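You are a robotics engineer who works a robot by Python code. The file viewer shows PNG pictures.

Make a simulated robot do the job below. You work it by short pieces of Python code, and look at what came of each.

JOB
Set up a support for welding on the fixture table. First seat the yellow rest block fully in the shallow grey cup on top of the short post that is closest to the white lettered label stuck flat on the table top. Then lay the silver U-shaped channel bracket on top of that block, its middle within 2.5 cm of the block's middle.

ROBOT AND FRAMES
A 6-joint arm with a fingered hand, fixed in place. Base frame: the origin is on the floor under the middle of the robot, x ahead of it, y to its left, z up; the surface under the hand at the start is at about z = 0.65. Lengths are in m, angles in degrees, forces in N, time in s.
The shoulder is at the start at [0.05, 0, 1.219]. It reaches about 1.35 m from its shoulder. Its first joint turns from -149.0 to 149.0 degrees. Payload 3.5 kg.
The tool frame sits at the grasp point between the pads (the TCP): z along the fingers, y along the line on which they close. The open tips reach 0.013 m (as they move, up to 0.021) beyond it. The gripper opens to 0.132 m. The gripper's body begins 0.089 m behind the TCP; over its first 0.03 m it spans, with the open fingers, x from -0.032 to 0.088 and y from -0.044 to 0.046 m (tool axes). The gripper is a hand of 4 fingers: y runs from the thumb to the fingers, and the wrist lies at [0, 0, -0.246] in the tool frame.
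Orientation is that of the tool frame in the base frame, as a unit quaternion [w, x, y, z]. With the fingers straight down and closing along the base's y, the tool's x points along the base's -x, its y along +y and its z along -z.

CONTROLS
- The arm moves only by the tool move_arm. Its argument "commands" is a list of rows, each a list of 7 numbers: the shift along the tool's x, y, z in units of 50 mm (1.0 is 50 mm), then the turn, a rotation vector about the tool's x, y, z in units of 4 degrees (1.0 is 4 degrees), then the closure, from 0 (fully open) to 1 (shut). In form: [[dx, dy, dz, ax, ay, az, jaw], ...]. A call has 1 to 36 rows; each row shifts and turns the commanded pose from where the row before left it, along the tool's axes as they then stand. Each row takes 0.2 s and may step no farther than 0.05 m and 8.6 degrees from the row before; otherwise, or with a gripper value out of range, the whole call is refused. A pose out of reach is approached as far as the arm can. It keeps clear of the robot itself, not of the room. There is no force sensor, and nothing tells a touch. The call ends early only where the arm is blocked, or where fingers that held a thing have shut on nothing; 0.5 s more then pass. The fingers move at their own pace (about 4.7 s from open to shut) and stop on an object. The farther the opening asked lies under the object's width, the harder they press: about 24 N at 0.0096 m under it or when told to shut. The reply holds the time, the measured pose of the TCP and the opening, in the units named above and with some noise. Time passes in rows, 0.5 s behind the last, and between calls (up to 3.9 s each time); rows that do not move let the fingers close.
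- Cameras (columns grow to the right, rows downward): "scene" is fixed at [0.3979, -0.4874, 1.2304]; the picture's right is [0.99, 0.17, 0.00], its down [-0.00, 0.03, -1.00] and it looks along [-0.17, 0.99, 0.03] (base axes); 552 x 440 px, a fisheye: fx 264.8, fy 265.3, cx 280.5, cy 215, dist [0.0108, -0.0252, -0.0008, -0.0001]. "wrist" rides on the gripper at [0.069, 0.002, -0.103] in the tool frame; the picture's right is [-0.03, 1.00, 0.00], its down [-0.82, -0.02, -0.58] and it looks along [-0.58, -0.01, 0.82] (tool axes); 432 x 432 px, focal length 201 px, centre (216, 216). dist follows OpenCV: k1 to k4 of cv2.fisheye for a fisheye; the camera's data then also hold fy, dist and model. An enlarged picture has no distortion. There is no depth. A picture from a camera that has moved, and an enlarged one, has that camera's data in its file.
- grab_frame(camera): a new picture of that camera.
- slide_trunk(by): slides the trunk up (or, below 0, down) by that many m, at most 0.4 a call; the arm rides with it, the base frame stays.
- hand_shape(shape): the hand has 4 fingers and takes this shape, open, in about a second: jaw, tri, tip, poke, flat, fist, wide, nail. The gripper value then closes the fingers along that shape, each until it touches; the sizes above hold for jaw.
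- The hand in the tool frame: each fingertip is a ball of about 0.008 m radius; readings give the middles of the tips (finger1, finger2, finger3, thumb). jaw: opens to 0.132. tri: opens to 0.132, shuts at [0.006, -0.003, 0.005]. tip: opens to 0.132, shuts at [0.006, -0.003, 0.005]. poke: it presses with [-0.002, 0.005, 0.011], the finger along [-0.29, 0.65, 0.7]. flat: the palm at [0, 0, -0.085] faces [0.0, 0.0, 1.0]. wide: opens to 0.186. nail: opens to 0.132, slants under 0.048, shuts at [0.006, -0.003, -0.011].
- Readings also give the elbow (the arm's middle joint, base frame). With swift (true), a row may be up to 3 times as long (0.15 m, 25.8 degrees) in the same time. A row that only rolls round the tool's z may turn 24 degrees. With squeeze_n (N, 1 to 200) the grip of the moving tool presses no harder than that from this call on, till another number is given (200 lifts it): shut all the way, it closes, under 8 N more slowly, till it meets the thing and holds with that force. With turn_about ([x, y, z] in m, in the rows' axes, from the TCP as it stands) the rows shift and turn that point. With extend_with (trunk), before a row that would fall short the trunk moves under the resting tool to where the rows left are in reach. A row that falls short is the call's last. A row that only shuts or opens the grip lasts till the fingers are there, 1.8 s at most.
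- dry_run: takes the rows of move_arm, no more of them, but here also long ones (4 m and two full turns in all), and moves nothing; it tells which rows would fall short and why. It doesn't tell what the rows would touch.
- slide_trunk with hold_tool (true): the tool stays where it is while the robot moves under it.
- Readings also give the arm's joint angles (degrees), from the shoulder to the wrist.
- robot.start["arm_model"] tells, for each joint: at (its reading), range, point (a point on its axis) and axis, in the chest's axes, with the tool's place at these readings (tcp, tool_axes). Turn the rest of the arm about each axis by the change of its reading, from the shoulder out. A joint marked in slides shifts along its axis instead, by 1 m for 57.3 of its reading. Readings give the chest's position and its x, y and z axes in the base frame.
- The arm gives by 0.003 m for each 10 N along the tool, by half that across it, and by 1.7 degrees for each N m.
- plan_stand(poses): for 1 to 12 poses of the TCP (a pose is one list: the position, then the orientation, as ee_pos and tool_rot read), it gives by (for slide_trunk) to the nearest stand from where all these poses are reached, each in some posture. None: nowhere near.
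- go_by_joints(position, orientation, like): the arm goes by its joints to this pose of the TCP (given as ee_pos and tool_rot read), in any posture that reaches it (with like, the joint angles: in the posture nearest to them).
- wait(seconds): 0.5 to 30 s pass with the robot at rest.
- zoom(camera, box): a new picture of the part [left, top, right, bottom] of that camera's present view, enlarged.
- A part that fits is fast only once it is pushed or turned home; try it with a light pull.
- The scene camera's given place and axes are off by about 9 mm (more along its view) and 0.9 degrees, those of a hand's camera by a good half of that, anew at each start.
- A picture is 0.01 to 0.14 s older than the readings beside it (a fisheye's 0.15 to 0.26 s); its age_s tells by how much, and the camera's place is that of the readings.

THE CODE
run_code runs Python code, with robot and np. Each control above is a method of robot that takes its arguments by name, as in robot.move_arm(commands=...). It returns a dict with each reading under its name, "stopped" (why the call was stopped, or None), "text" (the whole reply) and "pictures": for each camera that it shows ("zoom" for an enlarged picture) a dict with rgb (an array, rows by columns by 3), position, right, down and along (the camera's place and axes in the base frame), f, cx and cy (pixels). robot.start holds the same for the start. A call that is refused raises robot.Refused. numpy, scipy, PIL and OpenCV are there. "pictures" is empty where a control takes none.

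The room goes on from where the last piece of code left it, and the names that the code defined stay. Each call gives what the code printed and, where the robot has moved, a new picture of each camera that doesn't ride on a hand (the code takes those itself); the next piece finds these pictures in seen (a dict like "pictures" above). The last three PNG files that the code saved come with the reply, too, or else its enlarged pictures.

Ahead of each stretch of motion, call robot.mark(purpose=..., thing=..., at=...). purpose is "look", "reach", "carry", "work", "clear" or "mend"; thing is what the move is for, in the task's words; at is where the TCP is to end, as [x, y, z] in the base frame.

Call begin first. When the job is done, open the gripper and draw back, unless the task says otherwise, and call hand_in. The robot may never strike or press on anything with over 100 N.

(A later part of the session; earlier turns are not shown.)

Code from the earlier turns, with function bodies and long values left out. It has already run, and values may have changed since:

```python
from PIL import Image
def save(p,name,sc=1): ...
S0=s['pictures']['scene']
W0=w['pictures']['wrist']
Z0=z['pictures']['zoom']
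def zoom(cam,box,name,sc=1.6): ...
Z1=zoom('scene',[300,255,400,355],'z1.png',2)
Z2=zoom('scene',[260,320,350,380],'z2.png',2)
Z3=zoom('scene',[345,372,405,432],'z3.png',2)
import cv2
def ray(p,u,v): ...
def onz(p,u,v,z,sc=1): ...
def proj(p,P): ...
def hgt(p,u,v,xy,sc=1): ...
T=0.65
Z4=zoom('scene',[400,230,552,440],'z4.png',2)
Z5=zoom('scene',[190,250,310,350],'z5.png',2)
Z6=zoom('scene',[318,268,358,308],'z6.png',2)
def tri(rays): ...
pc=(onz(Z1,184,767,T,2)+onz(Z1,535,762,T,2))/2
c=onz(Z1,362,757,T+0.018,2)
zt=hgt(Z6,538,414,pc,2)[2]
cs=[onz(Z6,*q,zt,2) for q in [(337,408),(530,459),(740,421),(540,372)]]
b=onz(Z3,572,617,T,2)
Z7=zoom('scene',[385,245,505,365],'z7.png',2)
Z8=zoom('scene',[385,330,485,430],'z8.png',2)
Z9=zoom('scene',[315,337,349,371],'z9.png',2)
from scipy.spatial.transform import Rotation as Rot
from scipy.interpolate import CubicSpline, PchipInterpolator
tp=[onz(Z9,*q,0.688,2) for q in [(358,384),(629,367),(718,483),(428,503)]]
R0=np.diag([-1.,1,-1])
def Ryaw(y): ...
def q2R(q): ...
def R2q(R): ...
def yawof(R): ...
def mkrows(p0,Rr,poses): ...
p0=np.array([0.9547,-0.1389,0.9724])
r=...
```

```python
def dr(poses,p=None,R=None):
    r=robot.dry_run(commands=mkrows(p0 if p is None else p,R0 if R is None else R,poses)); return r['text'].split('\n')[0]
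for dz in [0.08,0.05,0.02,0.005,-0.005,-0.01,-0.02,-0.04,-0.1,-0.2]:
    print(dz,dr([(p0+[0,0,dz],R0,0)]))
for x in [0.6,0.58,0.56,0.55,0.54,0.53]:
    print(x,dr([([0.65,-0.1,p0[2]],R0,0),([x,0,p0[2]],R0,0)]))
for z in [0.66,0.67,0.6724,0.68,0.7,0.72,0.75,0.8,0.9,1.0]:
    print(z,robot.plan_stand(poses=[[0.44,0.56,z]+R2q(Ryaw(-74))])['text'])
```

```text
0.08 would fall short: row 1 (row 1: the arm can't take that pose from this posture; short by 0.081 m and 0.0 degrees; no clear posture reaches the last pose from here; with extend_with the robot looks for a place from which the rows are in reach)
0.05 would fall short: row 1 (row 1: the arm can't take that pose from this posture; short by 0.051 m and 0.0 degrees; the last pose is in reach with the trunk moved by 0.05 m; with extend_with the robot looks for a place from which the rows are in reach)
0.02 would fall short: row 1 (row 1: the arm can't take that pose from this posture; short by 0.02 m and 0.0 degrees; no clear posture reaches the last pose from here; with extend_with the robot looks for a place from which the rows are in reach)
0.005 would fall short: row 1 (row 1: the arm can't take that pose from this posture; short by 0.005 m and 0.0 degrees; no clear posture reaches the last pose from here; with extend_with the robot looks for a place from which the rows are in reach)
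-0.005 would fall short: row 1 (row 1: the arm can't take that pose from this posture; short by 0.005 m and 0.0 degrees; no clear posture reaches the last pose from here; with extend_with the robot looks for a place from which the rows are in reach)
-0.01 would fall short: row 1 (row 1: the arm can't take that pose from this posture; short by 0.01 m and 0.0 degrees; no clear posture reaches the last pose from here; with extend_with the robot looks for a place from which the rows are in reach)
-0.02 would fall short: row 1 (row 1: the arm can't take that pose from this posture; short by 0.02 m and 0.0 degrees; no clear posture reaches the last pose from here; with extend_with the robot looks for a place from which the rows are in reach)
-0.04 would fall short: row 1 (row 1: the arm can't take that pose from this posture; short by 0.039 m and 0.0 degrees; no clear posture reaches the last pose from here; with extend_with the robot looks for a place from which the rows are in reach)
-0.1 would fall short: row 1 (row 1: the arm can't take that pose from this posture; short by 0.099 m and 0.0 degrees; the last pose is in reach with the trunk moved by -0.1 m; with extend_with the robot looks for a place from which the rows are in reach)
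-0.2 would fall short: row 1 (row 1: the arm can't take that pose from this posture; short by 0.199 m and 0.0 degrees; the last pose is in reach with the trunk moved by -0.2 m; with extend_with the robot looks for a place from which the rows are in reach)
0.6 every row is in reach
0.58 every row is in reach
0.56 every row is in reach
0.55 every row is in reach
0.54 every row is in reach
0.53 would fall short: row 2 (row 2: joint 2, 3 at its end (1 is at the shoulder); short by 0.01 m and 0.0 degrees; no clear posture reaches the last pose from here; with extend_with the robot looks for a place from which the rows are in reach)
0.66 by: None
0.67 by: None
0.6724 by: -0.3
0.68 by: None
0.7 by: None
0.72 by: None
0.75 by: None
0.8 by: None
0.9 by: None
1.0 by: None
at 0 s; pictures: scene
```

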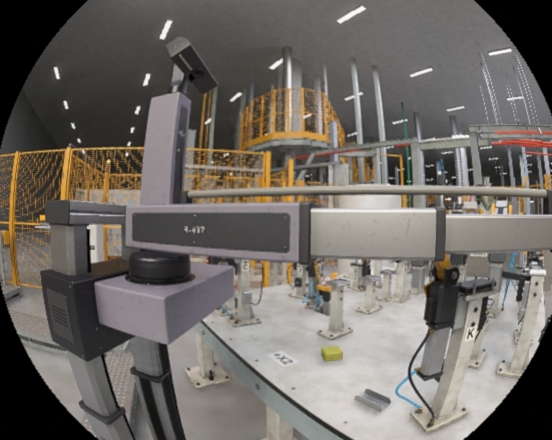

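```python
SH=np.array([0.05,0])
def pol(r,a): return SH+r*np.array([np.cos(np.radians(a)),np.sin(np.radians(a))])
def ease(n,ramp=3):
    v=np.array([min(1,(i+1)/(ramp+1),(n-i)/(ramp+1)) for i in range(n)]); return np.cumsum(v)/v.sum()
def curve(pts,z,y0,y1,j0,j1,step=0.04,ramp=3,n=None):
    pts=np.array(pts,float); t=np.r_[0,np.cumsum(np.linalg.norm(np.diff(pts,axis=0),axis=1))]
    cs=CubicSpline(t,pts,bc_type='natural'); D=cs(np.linspace(0,t[-1],600)); s=np.r_[0,np.cumsum(np.linalg.norm(np.diff(D,axis=0),axis=1))]
    if n is None: n=min(36,int(np.ceil(max(s[-1]/step,abs(y1-y0)/7)))+ramp)
    u=ease(n,ramp)
    return [([np.interp(k*s[-1],s,D[:,0]),np.interp(k*s[-1],s,D[:,1]),z],Ryaw(y0+(y1-y0)*k),j0+(j1-j0)*k) for k in u]
def show(r):
    global cur
    cur=r; print(r['text']); print('stopped',r['stopped'],'yaw',yawof(q2R(r['tool_rot'])))
for q in [(205,750),(222,300),(155,900)]:
    o,d=ray(Z7,q[0]/2,q[1]/2); print(q,[o+d*(y-o[1])/d[1] for y in (0.05,0.12,0.2,0.27)])
poses=curve([p0[:2],pol(0.72,-8.7),pol(0.56,-4),pol(0.505,8),pol(0.505,21),pol(0.55,36),[0.444,0.575]],p0[2],0,-73.5,0,0.15)
print(np.array([[np.hypot(P[0]-0.05,P[1]),P[0],P[1]] for P,_,_ in poses]).T)
rows=mkrows(p0,R0,poses)
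t=robot.dry_run(commands=rows)['text']; print(t)
```

```text
(205, 750) [array([0.6041, 0.05  , 0.8992]), array([0.631 , 0.12  , 0.8561]), array([0.6616, 0.2   , 0.8068]), array([0.6885, 0.27  , 0.7637])]
(222, 300) [array([0.6141, 0.05  , 1.0952]), array([0.6422, 0.12  , 1.0776]), array([0.6744, 0.2   , 1.0574]), array([0.7026, 0.27  , 1.0398])]
(155, 900) [array([0.5828, 0.05  , 0.8322]), array([0.6069, 0.12  , 0.7803]), array([0.6344, 0.2   , 0.7211]), array([0.6585, 0.27  , 0.6692])]
[[ 0.9056  0.8863  0.8572  0.8185  0.7798  0.7411  0.7024  0.664   0.6262
   0.5903  0.5585  0.534   0.5169  0.5063  0.501   0.5004  0.5042  0.5118
   0.5226  0.5362  0.5522  0.5701  0.5898  0.6112  0.634   0.6583  0.6773
   0.6904  0.697 ]
 [ 0.9451  0.9259  0.897   0.8587  0.8204  0.7823  0.7445  0.7072  0.671
   0.637   0.6073  0.5839  0.5662  0.5523  0.5408  0.531   0.5225  0.5149
   0.5078  0.501   0.494   0.4869  0.4794  0.4718  0.464   0.456   0.45
   0.446   0.444 ]
 [-0.1377 -0.1354 -0.1318 -0.1265 -0.1204 -0.1133 -0.1049 -0.0945 -0.0808
  -0.0623 -0.0376 -0.0068  0.0276  0.0637  0.1007  0.1382  0.176   0.2139
   0.252   0.2901  0.3283  0.3663  0.4043  0.4423  0.4802  0.5182  0.5466
   0.5655  0.575 ]]
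every row is in reach
fingertips at the last pose, as now bent (base frame): [[0.51, 0.613, 0.968], [0.521, 0.579, 0.968], [0.379, 0.537, 0.968], [0.368, 0.572, 0.968]]
at 0 s; pictures: scene
```

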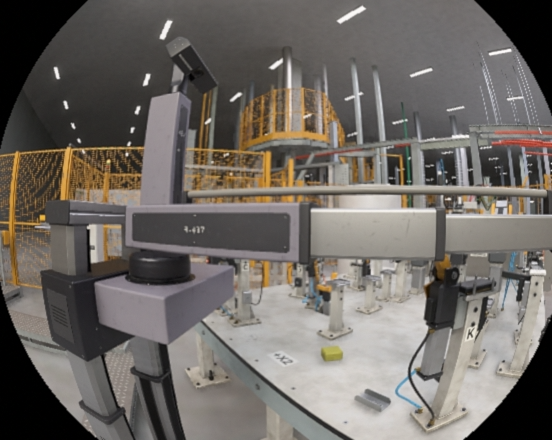

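```python
robot.mark(purpose='reach',thing='yellow rest block',at=[0.444,0.575,0.68])
show(robot.move_arm(commands=rows))
def wr(name,sc=2):
    p=robot.grab_frame(camera='wrist')['pictures']['wrist']; save(p,name,sc); p['state']={k:v for k,v in cur.items() if k!='pictures'}; print(name,p['position'],p['along'],p['right']); return p
W1=wr('w1.png')
S1=robot.grab_frame(camera='scene')['pictures']['scene']; save(S1,'s1.png',2)
```

```text
t: 6.2
ee_pos: [0.4451, 0.5737, 0.9723]
tool_rot: [0.0, 0.599, 0.801, 0.001]
grip_width: 0.1125
shape: jaw
fingertips: [[0.0181, 0.0642, 0.005], [-0.0178, 0.0636, 0.0054], [-0.0175, -0.0633, 0.0042], [0.0186, -0.0641, 0.0053]]
joint angles: [-55.5, 0.0, 5.8, 6.6, -0.1, -89.9, 39.1]
elbow: [0.3898, 0.4902, 1.2178]
joints allow a turn about the tool's z of: [130.0, -210.0]
trunk travel left (down, up): [-0.884, 0.086]
chest position: [-0.001, 0.0003, 1.2182]
chest axes: [[1.0, 0.0, 0.0], [0.0, 1.0, -0.0001], [0.0, 0.0001, 1.0]]
stopped None yaw -73.57945422977512
w1.png [0.4263 0.6411 1.0761] [ 0.1499 -0.5574 -0.8166] [0.9665 0.2567 0.0022]
at 6 s; pictures: scene, w1.png, s1.png
```

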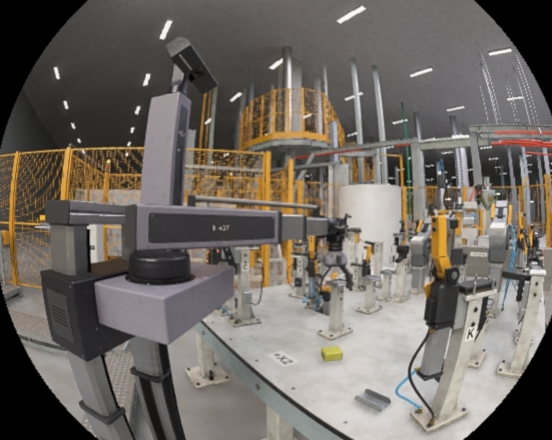

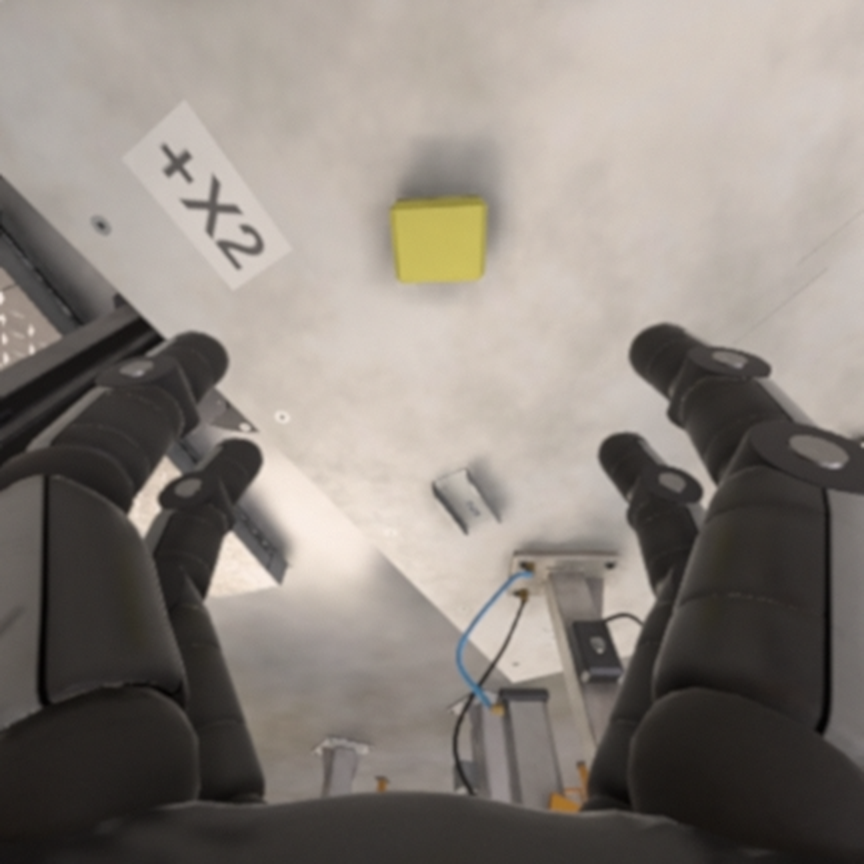

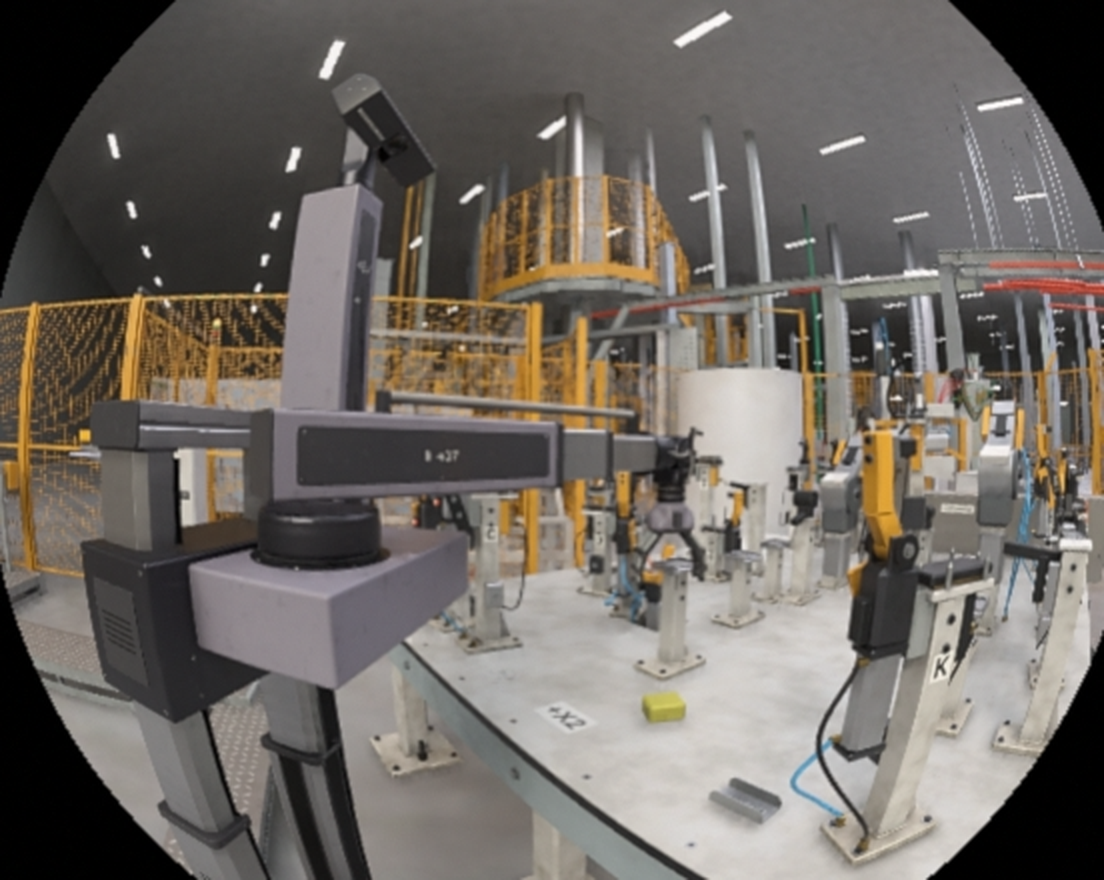

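```python
def zoom(cam,box,name,sc=2):
    z=robot.zoom(camera=cam,box=box)['pictures']['zoom']; save(z,name,sc); z['state']={k:v for k,v in cur.items() if k!='pictures'}; z['cam']=cam
    print(name,z['position'],z['along'],z['f'],z['cx'],z['cy'],z['rgb'].shape)
    return z
A1=zoom('wrist',[180,80,260,160],'a1.png')
A2=zoom('wrist',[30,40,210,220],'a2.png')
A3=zoom('wrist',[180,215,320,355],'a3.png')
```

```text
a1.png [0.4263 0.6411 1.0761] [ 0.1499 -0.5574 -0.8166] 1085.7 194.4 734.4 (432, 432, 3)
a2.png [0.4263 0.6411 1.0761] [ 0.1499 -0.5574 -0.8166] 482.5 446.4 422.4 (432, 432, 3)
a3.png [0.4263 0.6411 1.0761] [ 0.1499 -0.5574 -0.8166] 620.4 111.1 3.1 (432, 432, 3)
at 6 s; pictures: a1.png, a2.png, a3.png
```

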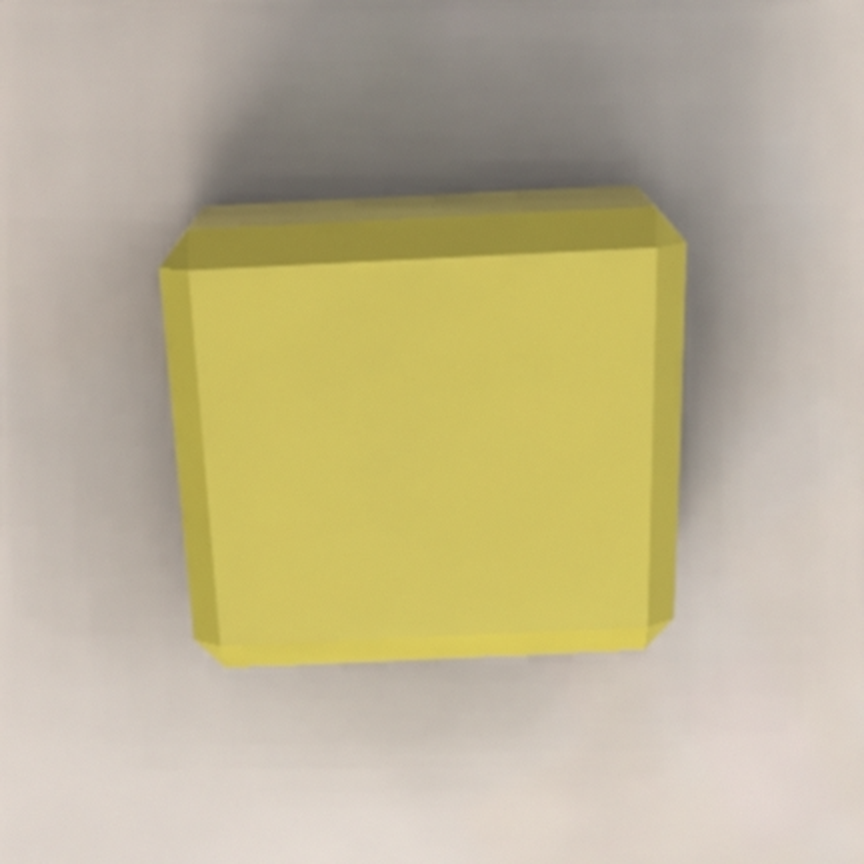

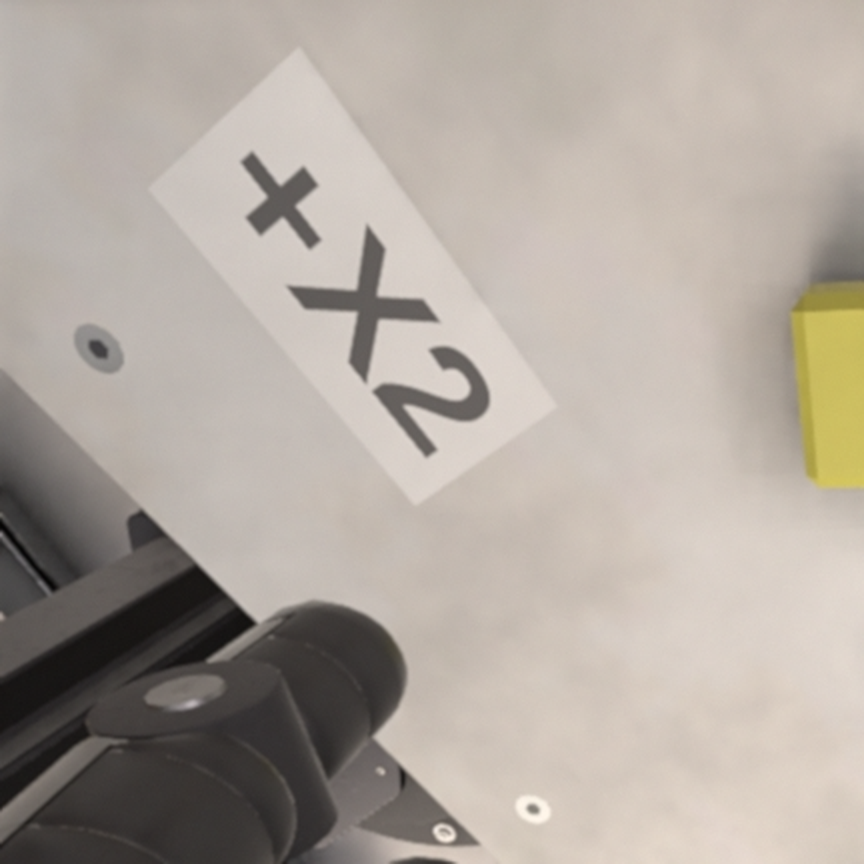

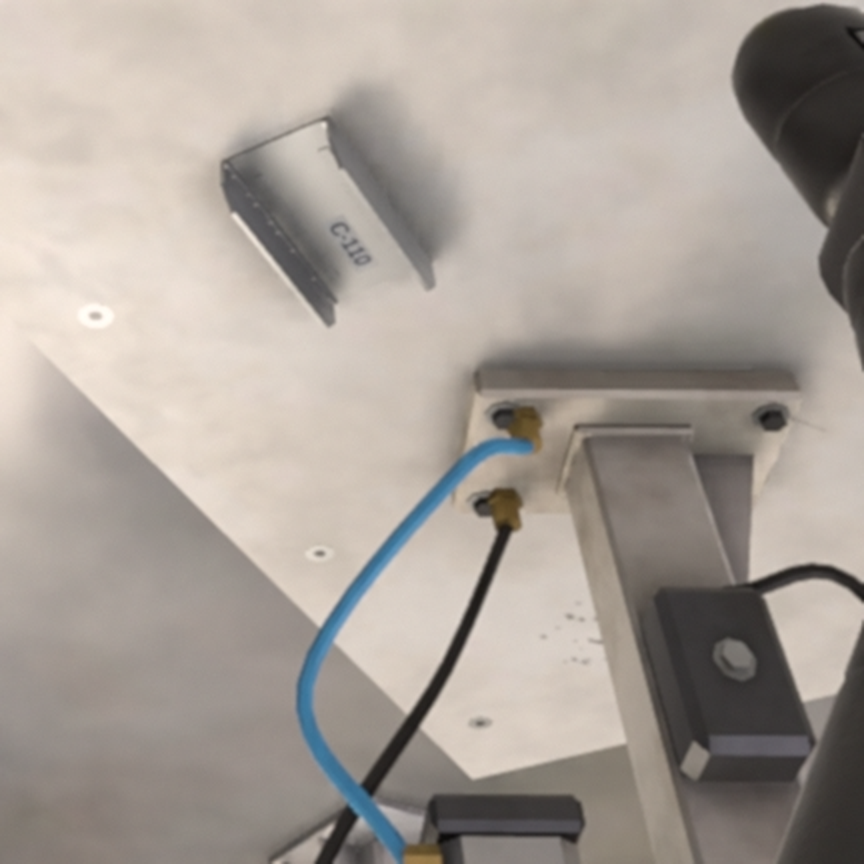

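```python
B1=zoom('scene',[295,205,385,295],'b1.png')
B2=zoom('scene',[314,250,358,294],'b2.png')
B3=zoom('scene',[250,330,370,440],'b3.png')
```

```text
b1.png [ 0.3979 -0.4874  1.2304] [-0.1669  0.9856  0.0281] 1470.9 -80.5 63.2 (552, 552, 3)
b2.png [ 0.3979 -0.4874  1.2304] [-0.1669  0.9856  0.0281] 2059.2 -175.6 -186.9 (552, 552, 3)
b3.png [ 0.3979 -0.4874  1.2304] [-0.1669  0.9856  0.0281] 726.2 155.6 -337.5 (552, 552, 3)
at 6 s; pictures: b1.png, b2.png, b3.png
```

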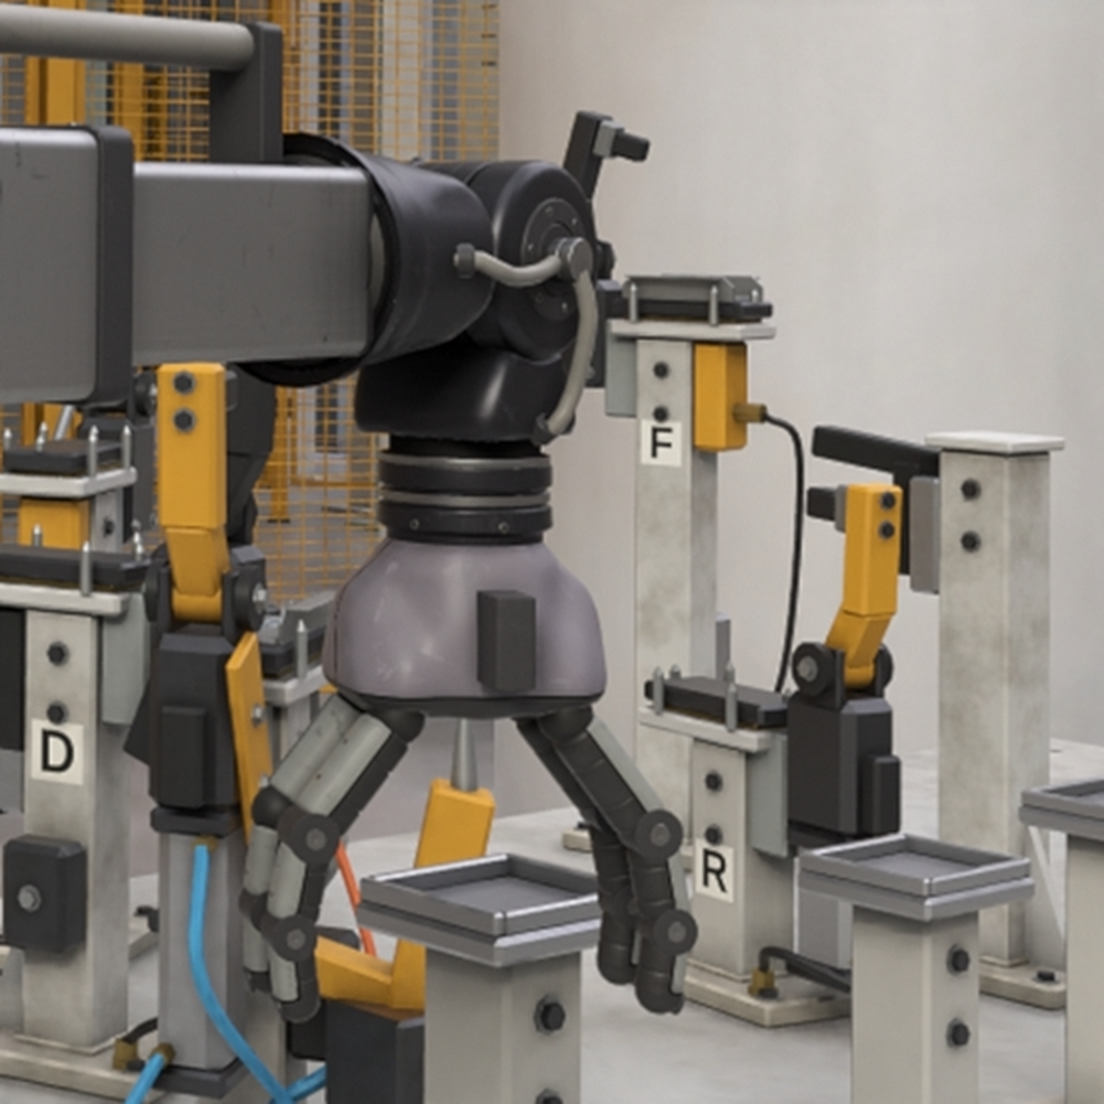

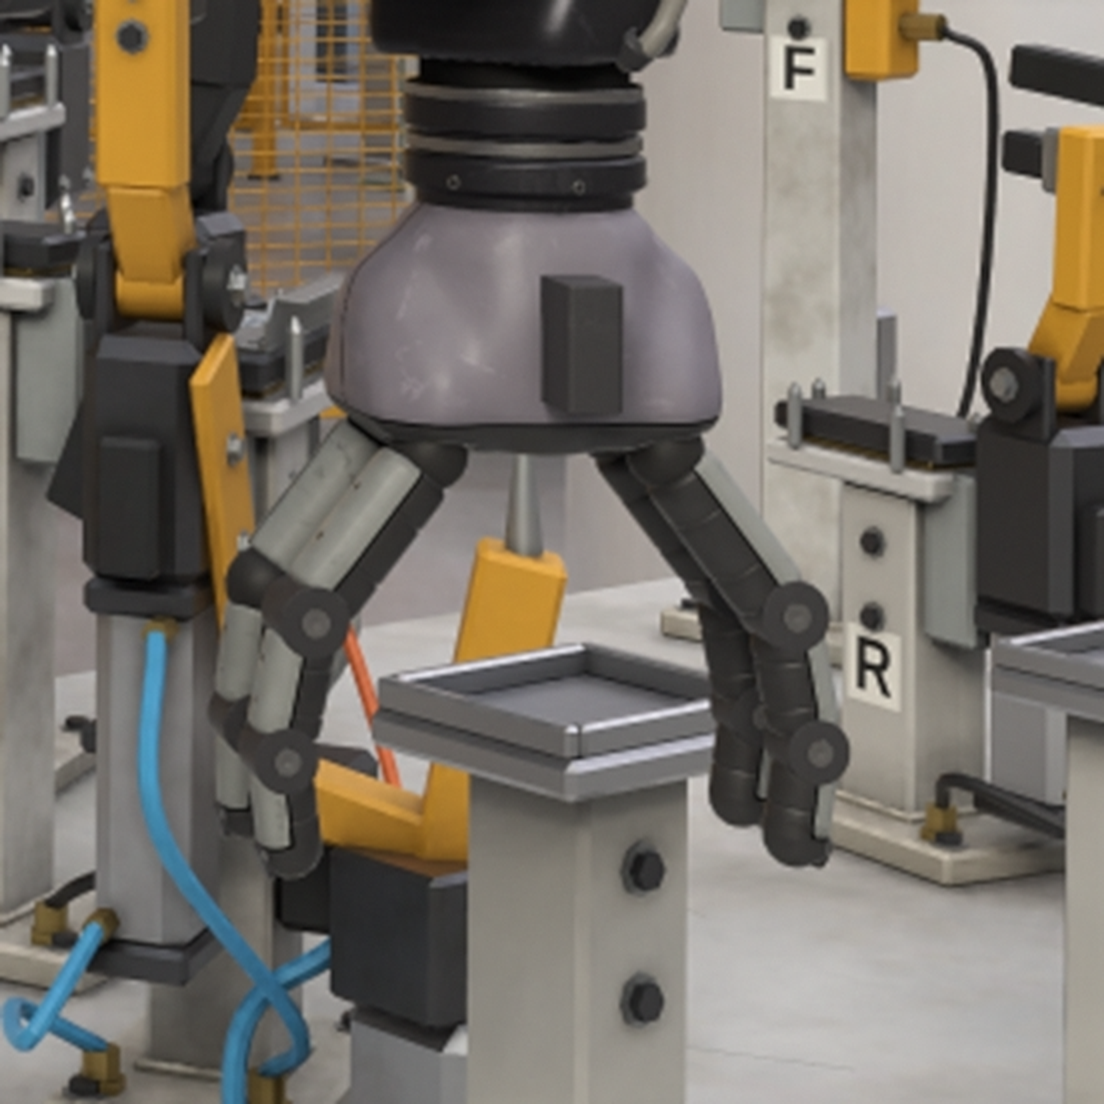

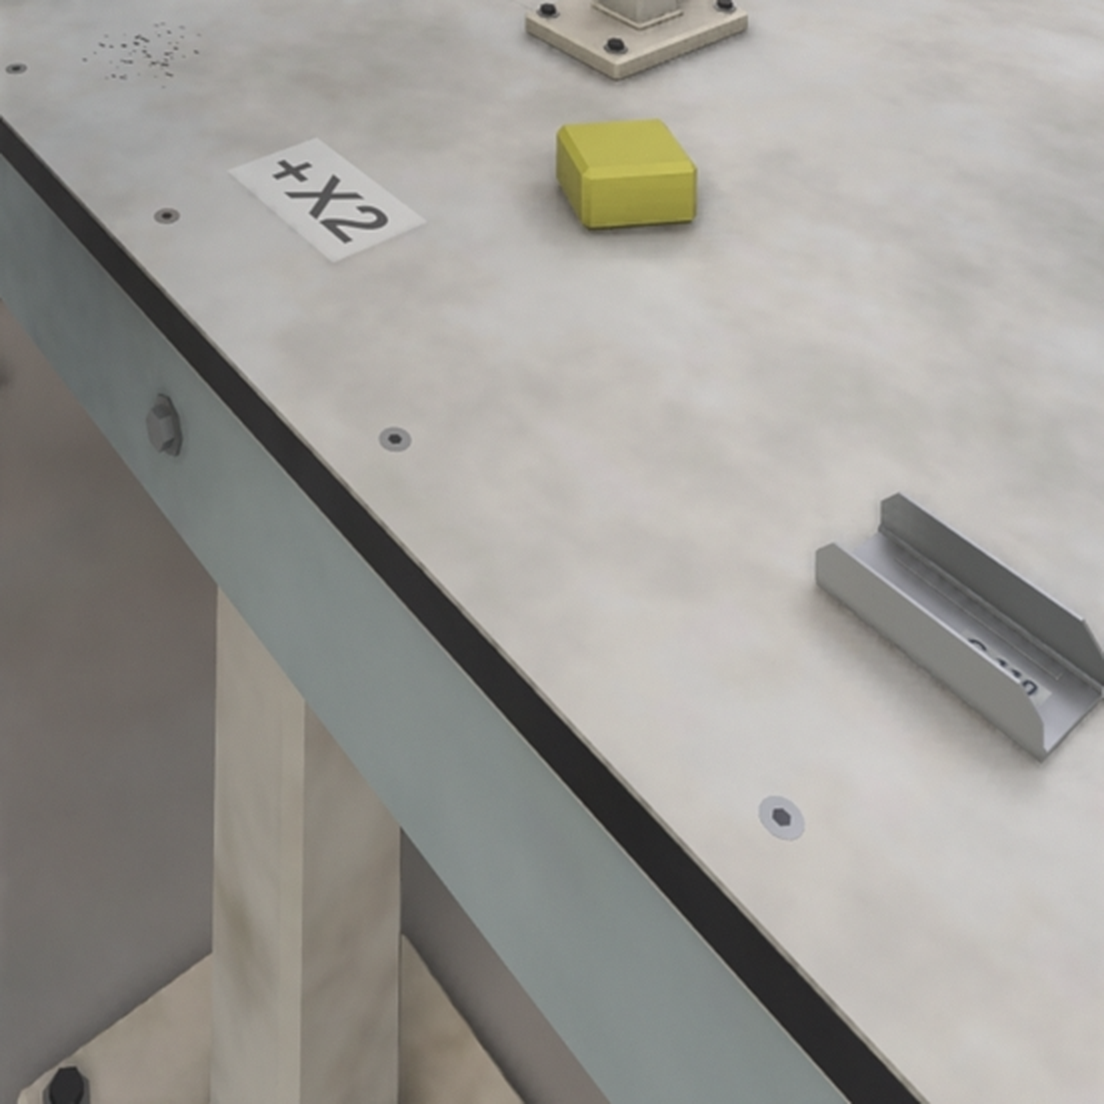

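```python
from scipy.optimize import least_squares
for p in [S0,S1,Z0,Z1,Z2,Z3,Z4,Z5,Z6,Z7,Z8,Z9]: p['cam']='scene'
for p in [W0,W1]: p['cam']='wrist'
W0['state']={k:v for k,v in robot.start.items() if k!='pictures'}
OBS=[]  # name, pic, u, v (in 2x px), sigma (2x px)
def ob(n,p,u,v,s=2): OBS.append((n,p,u/2,v/2,s/2))
for n,a,b in zip(['t_l1','t_l2','t_l3','t_l4'],[(87,565),(255,500),(466,660),(289,738)],[(148,188),(300,46),(557,405),(416,505)]): ob(n,Z2,*a); ob(n,A2,*b)
ob('t_s1',B3,167,215.5);ob('t_s1',A2,98.5,348.5)
ob('t_s2',B3,395,439);ob('t_s2',A2,533,809);ob('t_s2',Z2,404,1071)
ob('t_s3',B3,782,817.5);ob('t_s3',A3,95.5,315.5);ob('t_s3',Z3,202,697)
ob('t_s4',Z8,277,727);ob('t_s4',A3,319,553);ob('t_s4',Z4,430,797)
ob('t_s5',A3,480,722);ob('t_s5',W0,339,85)
ob('t_corner',A3,473,778);ob('t_corner',W0,246,131)
ob('t_bush',Z8,929,643);ob('t_bush',W0,622,377)
for n,a,b in zip(['b1','b2','b3','b4'],[(358,384),(629,367),(718,483),(428,503)],[(189,270),(657,246),(647,626),(219,645)]): ob(n,Z9,*a,3); ob(n,A1,*b,3)
ob('t_u1',Z3,251,366,4);ob('t_u1',A3,222,160,4);ob('t_u4',Z3,342,291,5);ob('t_u4',A3,329,118,4)
KN=[] # known points: pic, P, u,v,s
def tipsW(stt): return np.array(stt['ee_pos'])+np.array(stt['fingertips'])@q2R(stt['tool_rot']).T
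tw=tipsW(cur); print(tw,[proj(B2,t)*2 for t in tw],[proj(W1,t)*2 for t in tw])
KN+= [(B2,tw[0],741/2,796/2,3),(B2,tw[1],794/2,834/2,3),(B2,tw[2],291/2,845/2,3)]
def corr(p,x):
    e=x[:6] if p['cam']=='scene' else x[6:12]
    M=np.array([p['right'],p['down'],p['along']]).T
    M2=M@Rot.from_rotvec(e[3:]).as_matrix()
    q={k:v for k,v in p.items()}; q['position']=np.array(p['position'])+M@e[:3]; q['right'],q['down'],q['along']=M2.T
    return q
def BA(extra=None,verbose=True):
    names=sorted({o[0] for o in OBS})
    x0=np.r_[np.zeros(12),0.64]
    P0=[]
    for n in names:
        rs=[ray(o[1],o[2],o[3]) for o in OBS if o[0]==n]
        if np.ptp([r[0] for r in rs],axis=0).max()>0.02: P0.append(tri(rs)[0])
        else: P0.append(rs[0][0]+rs[0][1]*(0.64-rs[0][0][2])/rs[0][1][2])
    x0=np.r_[x0,np.ravel(P0)]
    sg=np.r_[.005,.005,.009,[np.radians(.55)]*3,.003,.003,.005,[np.radians(.33)]*3]
    def res(x):
        P=dict(zip(names,x[13:].reshape(-1,3))); r=list(x[:12]/sg); C={}
        def c(p):
            if id(p) not in C: C[id(p)]=corr(p,x)
            return C[id(p)]
        for n,p,u,v,s in OBS:
            s2=np.hypot(s,p['f']*0.0015) if p['cam']=='wrist' else s
            r+=list((proj(c(p),P[n])-[u,v])/s2)
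        for p,Q,u,v,s in KN: r+=list((proj(c(p),Q)-[u,v])/s)
        for n in names:
            if n.startswith('t_'): r.append((P[n][2]-x[12])/0.0005)
        if extra: r+=list(extra(P,x))
        return np.array(r)
    sol=least_squares(res,x0,x_scale=0.01,loss='soft_l1',f_scale=2)
    x=sol.x; P=dict(zip(names,x[13:].reshape(-1,3)))
    sd=np.sqrt(np.diag(np.linalg.pinv(sol.jac.T@sol.jac)))
    if verbose:
        print('scene',x[:3],np.degrees(x[3:6]),'wrist',x[6:9],np.degrees(x[9:12]),'T',x[12],sd[12],'cost',sol.cost,len(sol.fun)-len(x))
        for i,n in enumerate(names): print(n,P[n],sd[13+3*i:16+3*i])
        rr=sol.fun[12:12+2*len(OBS)].reshape(-1,2)
        print('big',[(OBS[i][0],OBS[i][1]['cam'],rr[i]) for i in range(len(OBS)) if abs(rr[i]).max()>2])
    return x,P
X,PT=BA()
```

```text
[[0.5016 0.6092 0.9674]
 [0.5111 0.5746 0.967 ]
 [0.3893 0.539  0.968 ]
 [0.3784 0.5734 0.9669]] [array([761.1134, 768.2438]), array([814.8339, 805.9443]), array([315.7385, 817.4188]), array([272.7977, 784.7416])] [array([651.6286, 357.2909]), array([619.3512, 452.7869]), array([252.9496, 462.1382]), array([217.1321, 366.1568])]
scene [ 0.0016 -0.0037  0.0035] [-0.0226  0.0661 -0.6468] wrist [-0.     -0.0016  0.002 ] [-0.2165  0.0588 -0.0702] T 0.6492003438472862 0.0014239456418826152 cost 3.8997870404010104 41
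b1 [0.4086 0.5909 0.6914] [0.0014 0.0025 0.0015]
b2 [0.4774 0.6127 0.6913] [0.0013 0.0023 0.0016]
b3 [0.4944 0.559  0.6922] [0.0012 0.0022 0.0015]
b4 [0.425  0.5373 0.692 ] [0.0013 0.0024 0.0015]
t_bush [1.1142 0.0813 0.6492] [0.0032 0.0026 0.0015]
t_corner [ 0.8732 -0.294   0.6492] [0.003  0.0024 0.0015]
t_l1 [0.1684 0.5627 0.6491] [0.002  0.0032 0.0015]
t_l2 [0.2247 0.6192 0.6493] [0.0019 0.0031 0.0015]
t_l3 [0.3166 0.5268 0.6493] [0.0016 0.0028 0.0015]
t_l4 [0.2606 0.4704 0.6492] [0.0017 0.003  0.0015]
t_s1 [0.1402 0.5011 0.6492] [0.0022 0.0033 0.0015]
t_s2 [0.3166 0.3229 0.6492] [0.0017 0.0029 0.0015]
t_s3 [0.4932 0.1448 0.6491] [0.0016 0.0026 0.0015]
t_s4 [ 0.6692 -0.0332  0.6492] [0.0021 0.0026 0.0015]
t_s5 [ 0.8455 -0.2105  0.6492] [0.0028 0.0023 0.0015]
t_u1 [0.5272 0.2655 0.6492] [0.0018 0.0027 0.0015]
t_u4 [0.5656 0.3041 0.6493] [0.0019 0.0028 0.0015]
big []
at 6 s; pictures: none, as the robot has not moved
```

```python
def here(): return np.array(cur['ee_pos']),q2R(cur['tool_rot'])
def lin(xy,yaw,j0,j1,n=None,step=0.04,ramp=2,**kw):
    p,R=here(); y0=yawof(R); R=Ryaw(y0)
    d=np.array([xy[0]-p[0],xy[1]-p[1],0])
    if n is None: n=int(np.ceil(max(np.linalg.norm(d)/step,abs(yaw-y0)/7)))+ramp
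    u=ease(n,ramp)
    rows=mkrows(p,R,[(p+d*k,Ryaw(y0+(yaw-y0)*k),j0+(j1-j0)*k) for k in u])
    show(robot.move_arm(commands=rows,**kw))
robot.mark(purpose='reach',thing='yellow rest block',at=[0.4513,0.575,0.680])
lin([0.4513,0.575],-72.5,0.15,0.15,n=2)
show(robot.slide_trunk(by=0.680-0.9723))
W2=wr('w2.png')
B4=zoom('scene',[310,328,354,372],'b4.png')
A4=zoom('wrist',[96,70,336,310],'a4.png')
```

```text
t: 6.9
ee_pos: [0.4508, 0.5759, 0.9717]
tool_rot: [0.0, 0.593, 0.805, 0.001]
grip_width: 0.1125
shape: jaw
fingertips: [[0.0181, 0.0642, 0.005], [-0.0178, 0.0636, 0.0054], [-0.0175, -0.0633, 0.0042], [0.0186, -0.0641, 0.0053]]
joint angles: [-55.1, 0.0, 5.9, 6.8, 0.0, -89.9, 37.7]
elbow: [0.3913, 0.4937, 1.2184]
joints allow a turn about the tool's z of: [130.0, -210.0]
trunk travel left (down, up): [-0.884, 0.086]
chest position: [-0.0009, 0.0002, 1.2182]
chest axes: [[1.0, 0.0, -0.0001], [0.0, 1.0, 0.0], [0.0001, 0.0, 1.0]]
stopped None yaw -72.75418979390665
t: 10.6
ee_pos: [0.4508, 0.5751, 0.6794]
tool_rot: [0.0, 0.593, 0.805, 0.001]
grip_width: 0.1125
shape: jaw
fingertips: [[0.0181, 0.0642, 0.005], [-0.0178, 0.0636, 0.0054], [-0.0175, -0.0633, 0.0042], [0.0186, -0.0641, 0.0053]]
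joint angles: [-55.1, 0.0, 5.9, 6.8, 0.0, -89.9, 37.7]
elbow: [0.3943, 0.4933, 0.925]
trunk travel left (down, up): [-0.592, 0.378]
chest position: [0.0002, -0.0002, 0.9251]
chest axes: [[1.0, 0.0, 0.0], [0.0, 1.0, -0.0001], [0.0, 0.0001, 1.0]]
stopped None yaw -72.75418979390665
w2.png [0.4321 0.6422 0.7828] [ 0.1603 -0.5537 -0.8171] [0.9615 0.2748 0.0025]
b4.png [ 0.3979 -0.4874  1.2304] [-0.1669  0.9856  0.0281] 2059.2 -181.8 -907.1 (552, 552, 3)
a4.png [0.4321 0.6422 0.7828] [ 0.1603 -0.5537 -0.8171] 361.9 216.0 262.8 (432, 432, 3)
at 11 s; pictures: scene, w2.png, b4.png, a4.png
```

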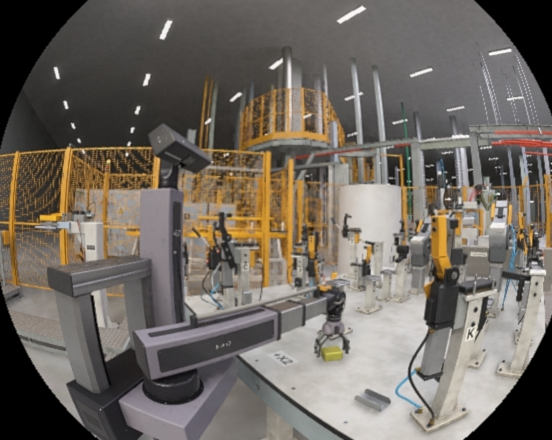

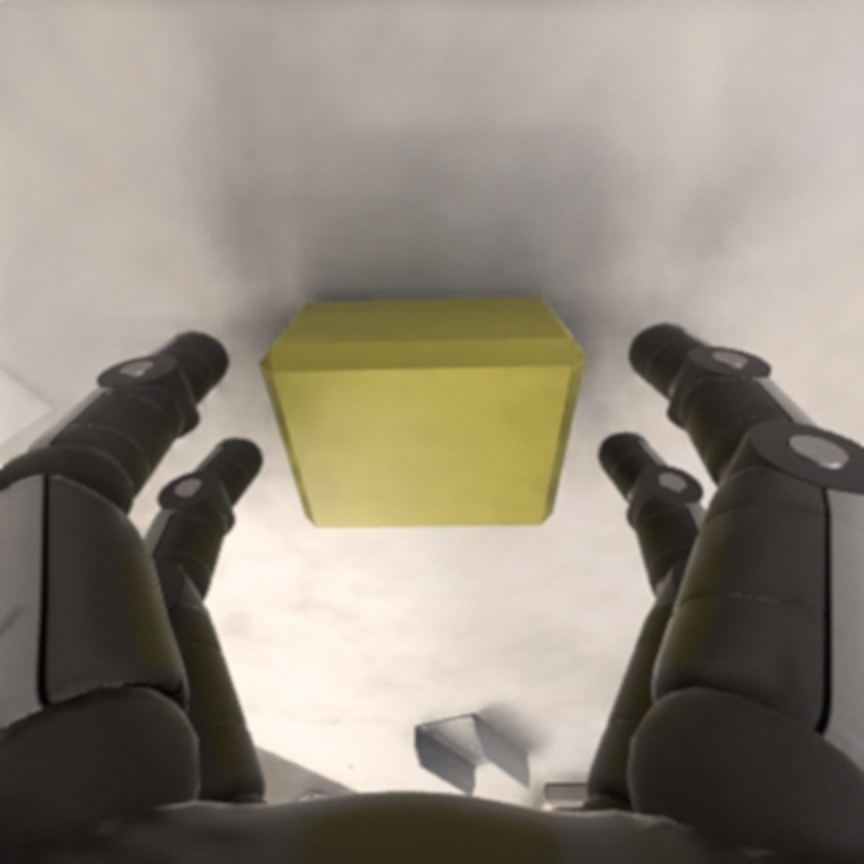

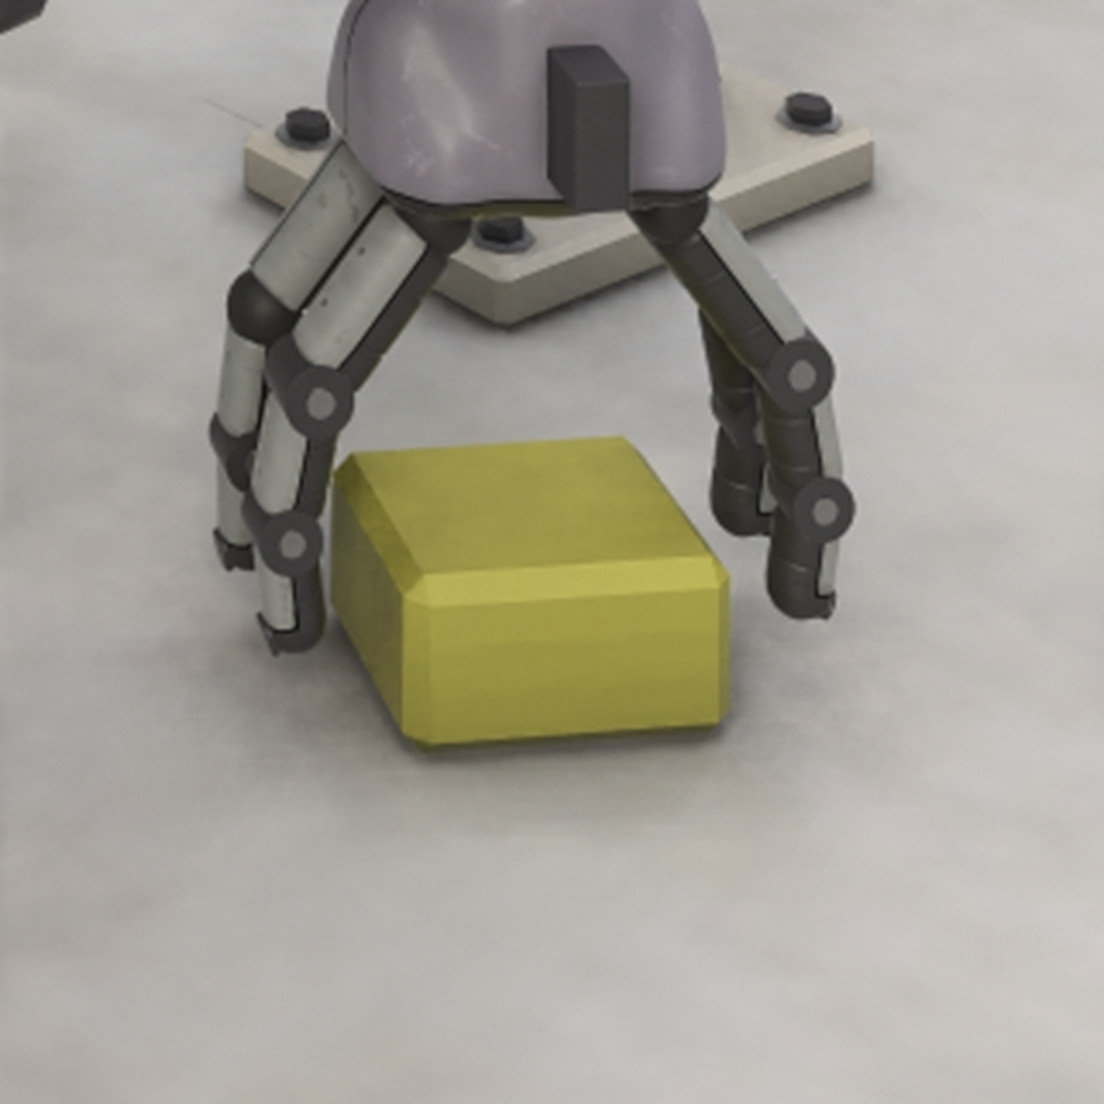

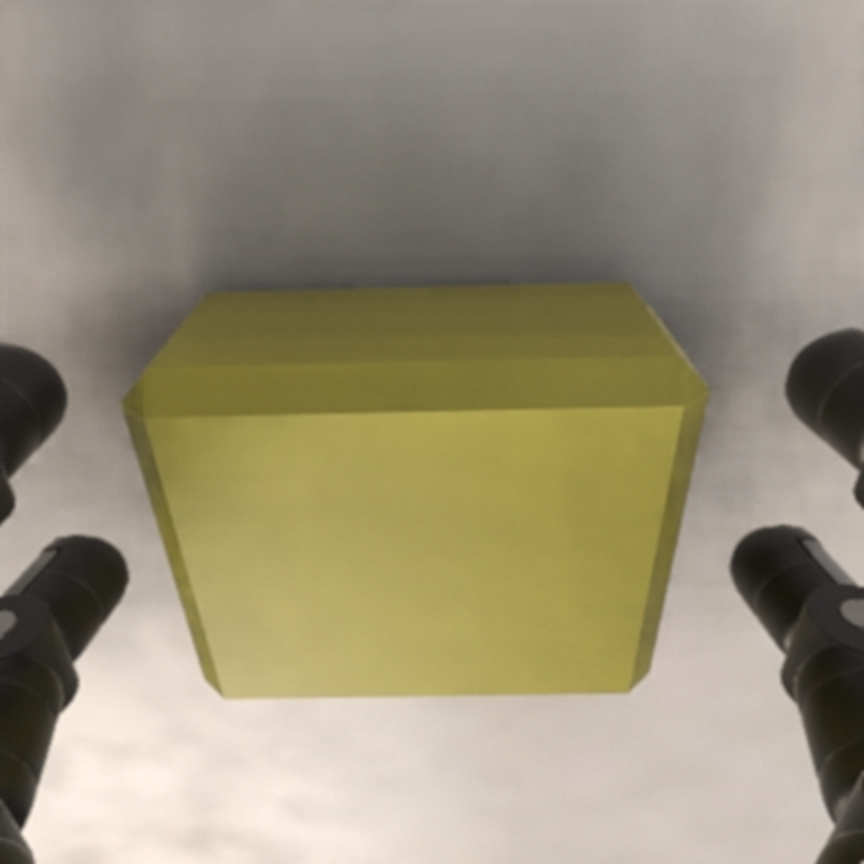

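```python
for n,b in zip(['b1','b2','b3','b4'],[(147,418),(683,405),(630,691),(223,698)]): ob(n,A4,*b,2)
for n,b in zip(['b1','b2','b3','b4'],[(353,453),(624,436),(713,555),(423,575)]): ob(n,B4,*b,2)
tw=tipsW(cur)
KN+= [(B4,tw[0],741/2,503/2,3),(B4,tw[1],798/2,587/2,3),(B4,tw[2],295/2,621/2,3)]
X,PT=BA()
show(robot.move_arm(commands=[[0,0,0,0,0,0,1]]))
B5=zoom('scene',[310,328,354,372],'b5.png')
A5=zoom('wrist',[96,70,336,310],'a5.png')
C0=zoom('scene',[318,268,358,308],'c0.png')
im=Image.fromarray(C0['rgb']).crop((150,160,390,290)).resize((240*6,130*6),Image.BICUBIC); im.save('c0.png')
```

```text
scene [ 0.003  -0.0056  0.0012] [-0.1131 -0.018  -0.5961] wrist [ 0.0011 -0.0023  0.0039] [-0.4545 -0.0961 -0.3827] T 0.6492794372244363 0.001219640446746643 cost 8.738224079416081 63
b1 [0.4088 0.5884 0.6912] [0.0008 0.0021 0.0011]
b2 [0.477  0.6102 0.691 ] [0.0007 0.002  0.0011]
b3 [0.4943 0.5571 0.6911] [0.0007 0.0019 0.0011]
b4 [0.4251 0.5351 0.6912] [0.0007 0.0021 0.0011]
t_bush [1.115  0.0795 0.6493] [0.0027 0.002  0.0013]
t_corner [ 0.8759 -0.2952  0.6493] [0.0026 0.0021 0.0013]
t_l1 [0.1683 0.5595 0.6491] [0.0011 0.0028 0.0013]
t_l2 [0.2246 0.6161 0.6493] [0.0011 0.0026 0.0013]
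t_l3 [0.3166 0.5241 0.6493] [0.001  0.0024 0.0012]
t_l4 [0.2606 0.4675 0.6492] [0.001  0.0026 0.0013]
t_s1 [0.1402 0.4978 0.6493] [0.0013 0.0029 0.0013]
t_s2 [0.3168 0.3202 0.6493] [0.0011 0.0025 0.0013]
t_s3 [0.4938 0.1425 0.6493] [0.0014 0.0022 0.0013]
t_s4 [ 0.6704 -0.0353  0.6493] [0.0019 0.0021 0.0013]
t_s5 [ 0.8481 -0.2119  0.6493] [0.0023 0.002  0.0013]
t_u1 [0.5277 0.2633 0.6493] [0.0015 0.0024 0.0013]
t_u4 [0.566  0.302  0.6494] [0.0017 0.0025 0.0013]
big []
t: 13.0
ee_pos: [0.4509, 0.5751, 0.6796]
tool_rot: [-0.001, 0.593, 0.805, 0.001]
grip_width: 0.0755
shape: jaw
fingertips: [[0.0186, 0.0433, 0.0053], [-0.0188, 0.0456, 0.0049], [-0.0177, -0.0472, 0.0053], [0.0181, -0.0472, 0.0051]]
joint angles: [-55.1, 0.0, 5.9, 6.8, 0.0, -89.9, 37.7]
elbow: [0.3943, 0.4933, 0.925]
joints allow a turn about the tool's z of: [130.0, -210.0]
trunk travel left (down, up): [-0.592, 0.378]
chest position: [0.0003, -0.0002, 0.9254]
chest axes: [[1.0, 0.0, -0.0001], [0.0, 1.0, -0.0001], [0.0001, 0.0001, 1.0]]
stopped None yaw -72.75416904048483
b5.png [ 0.3979 -0.4874  1.2304] [-0.1669  0.9856  0.0281] 2059.2 -181.8 -907.1 (552, 552, 3)
a5.png [0.4323 0.6422 0.783 ] [ 0.1596 -0.554  -0.817 ] 361.9 216.0 262.8 (432, 432, 3)
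c0.png [ 0.3979 -0.4874  1.2304] [-0.1669  0.9856  0.0281] 2059.2 -196.7 -322.1 (552, 552, 3)
at 13 s; pictures: scene, b5.png, a5.png, c0.png
```

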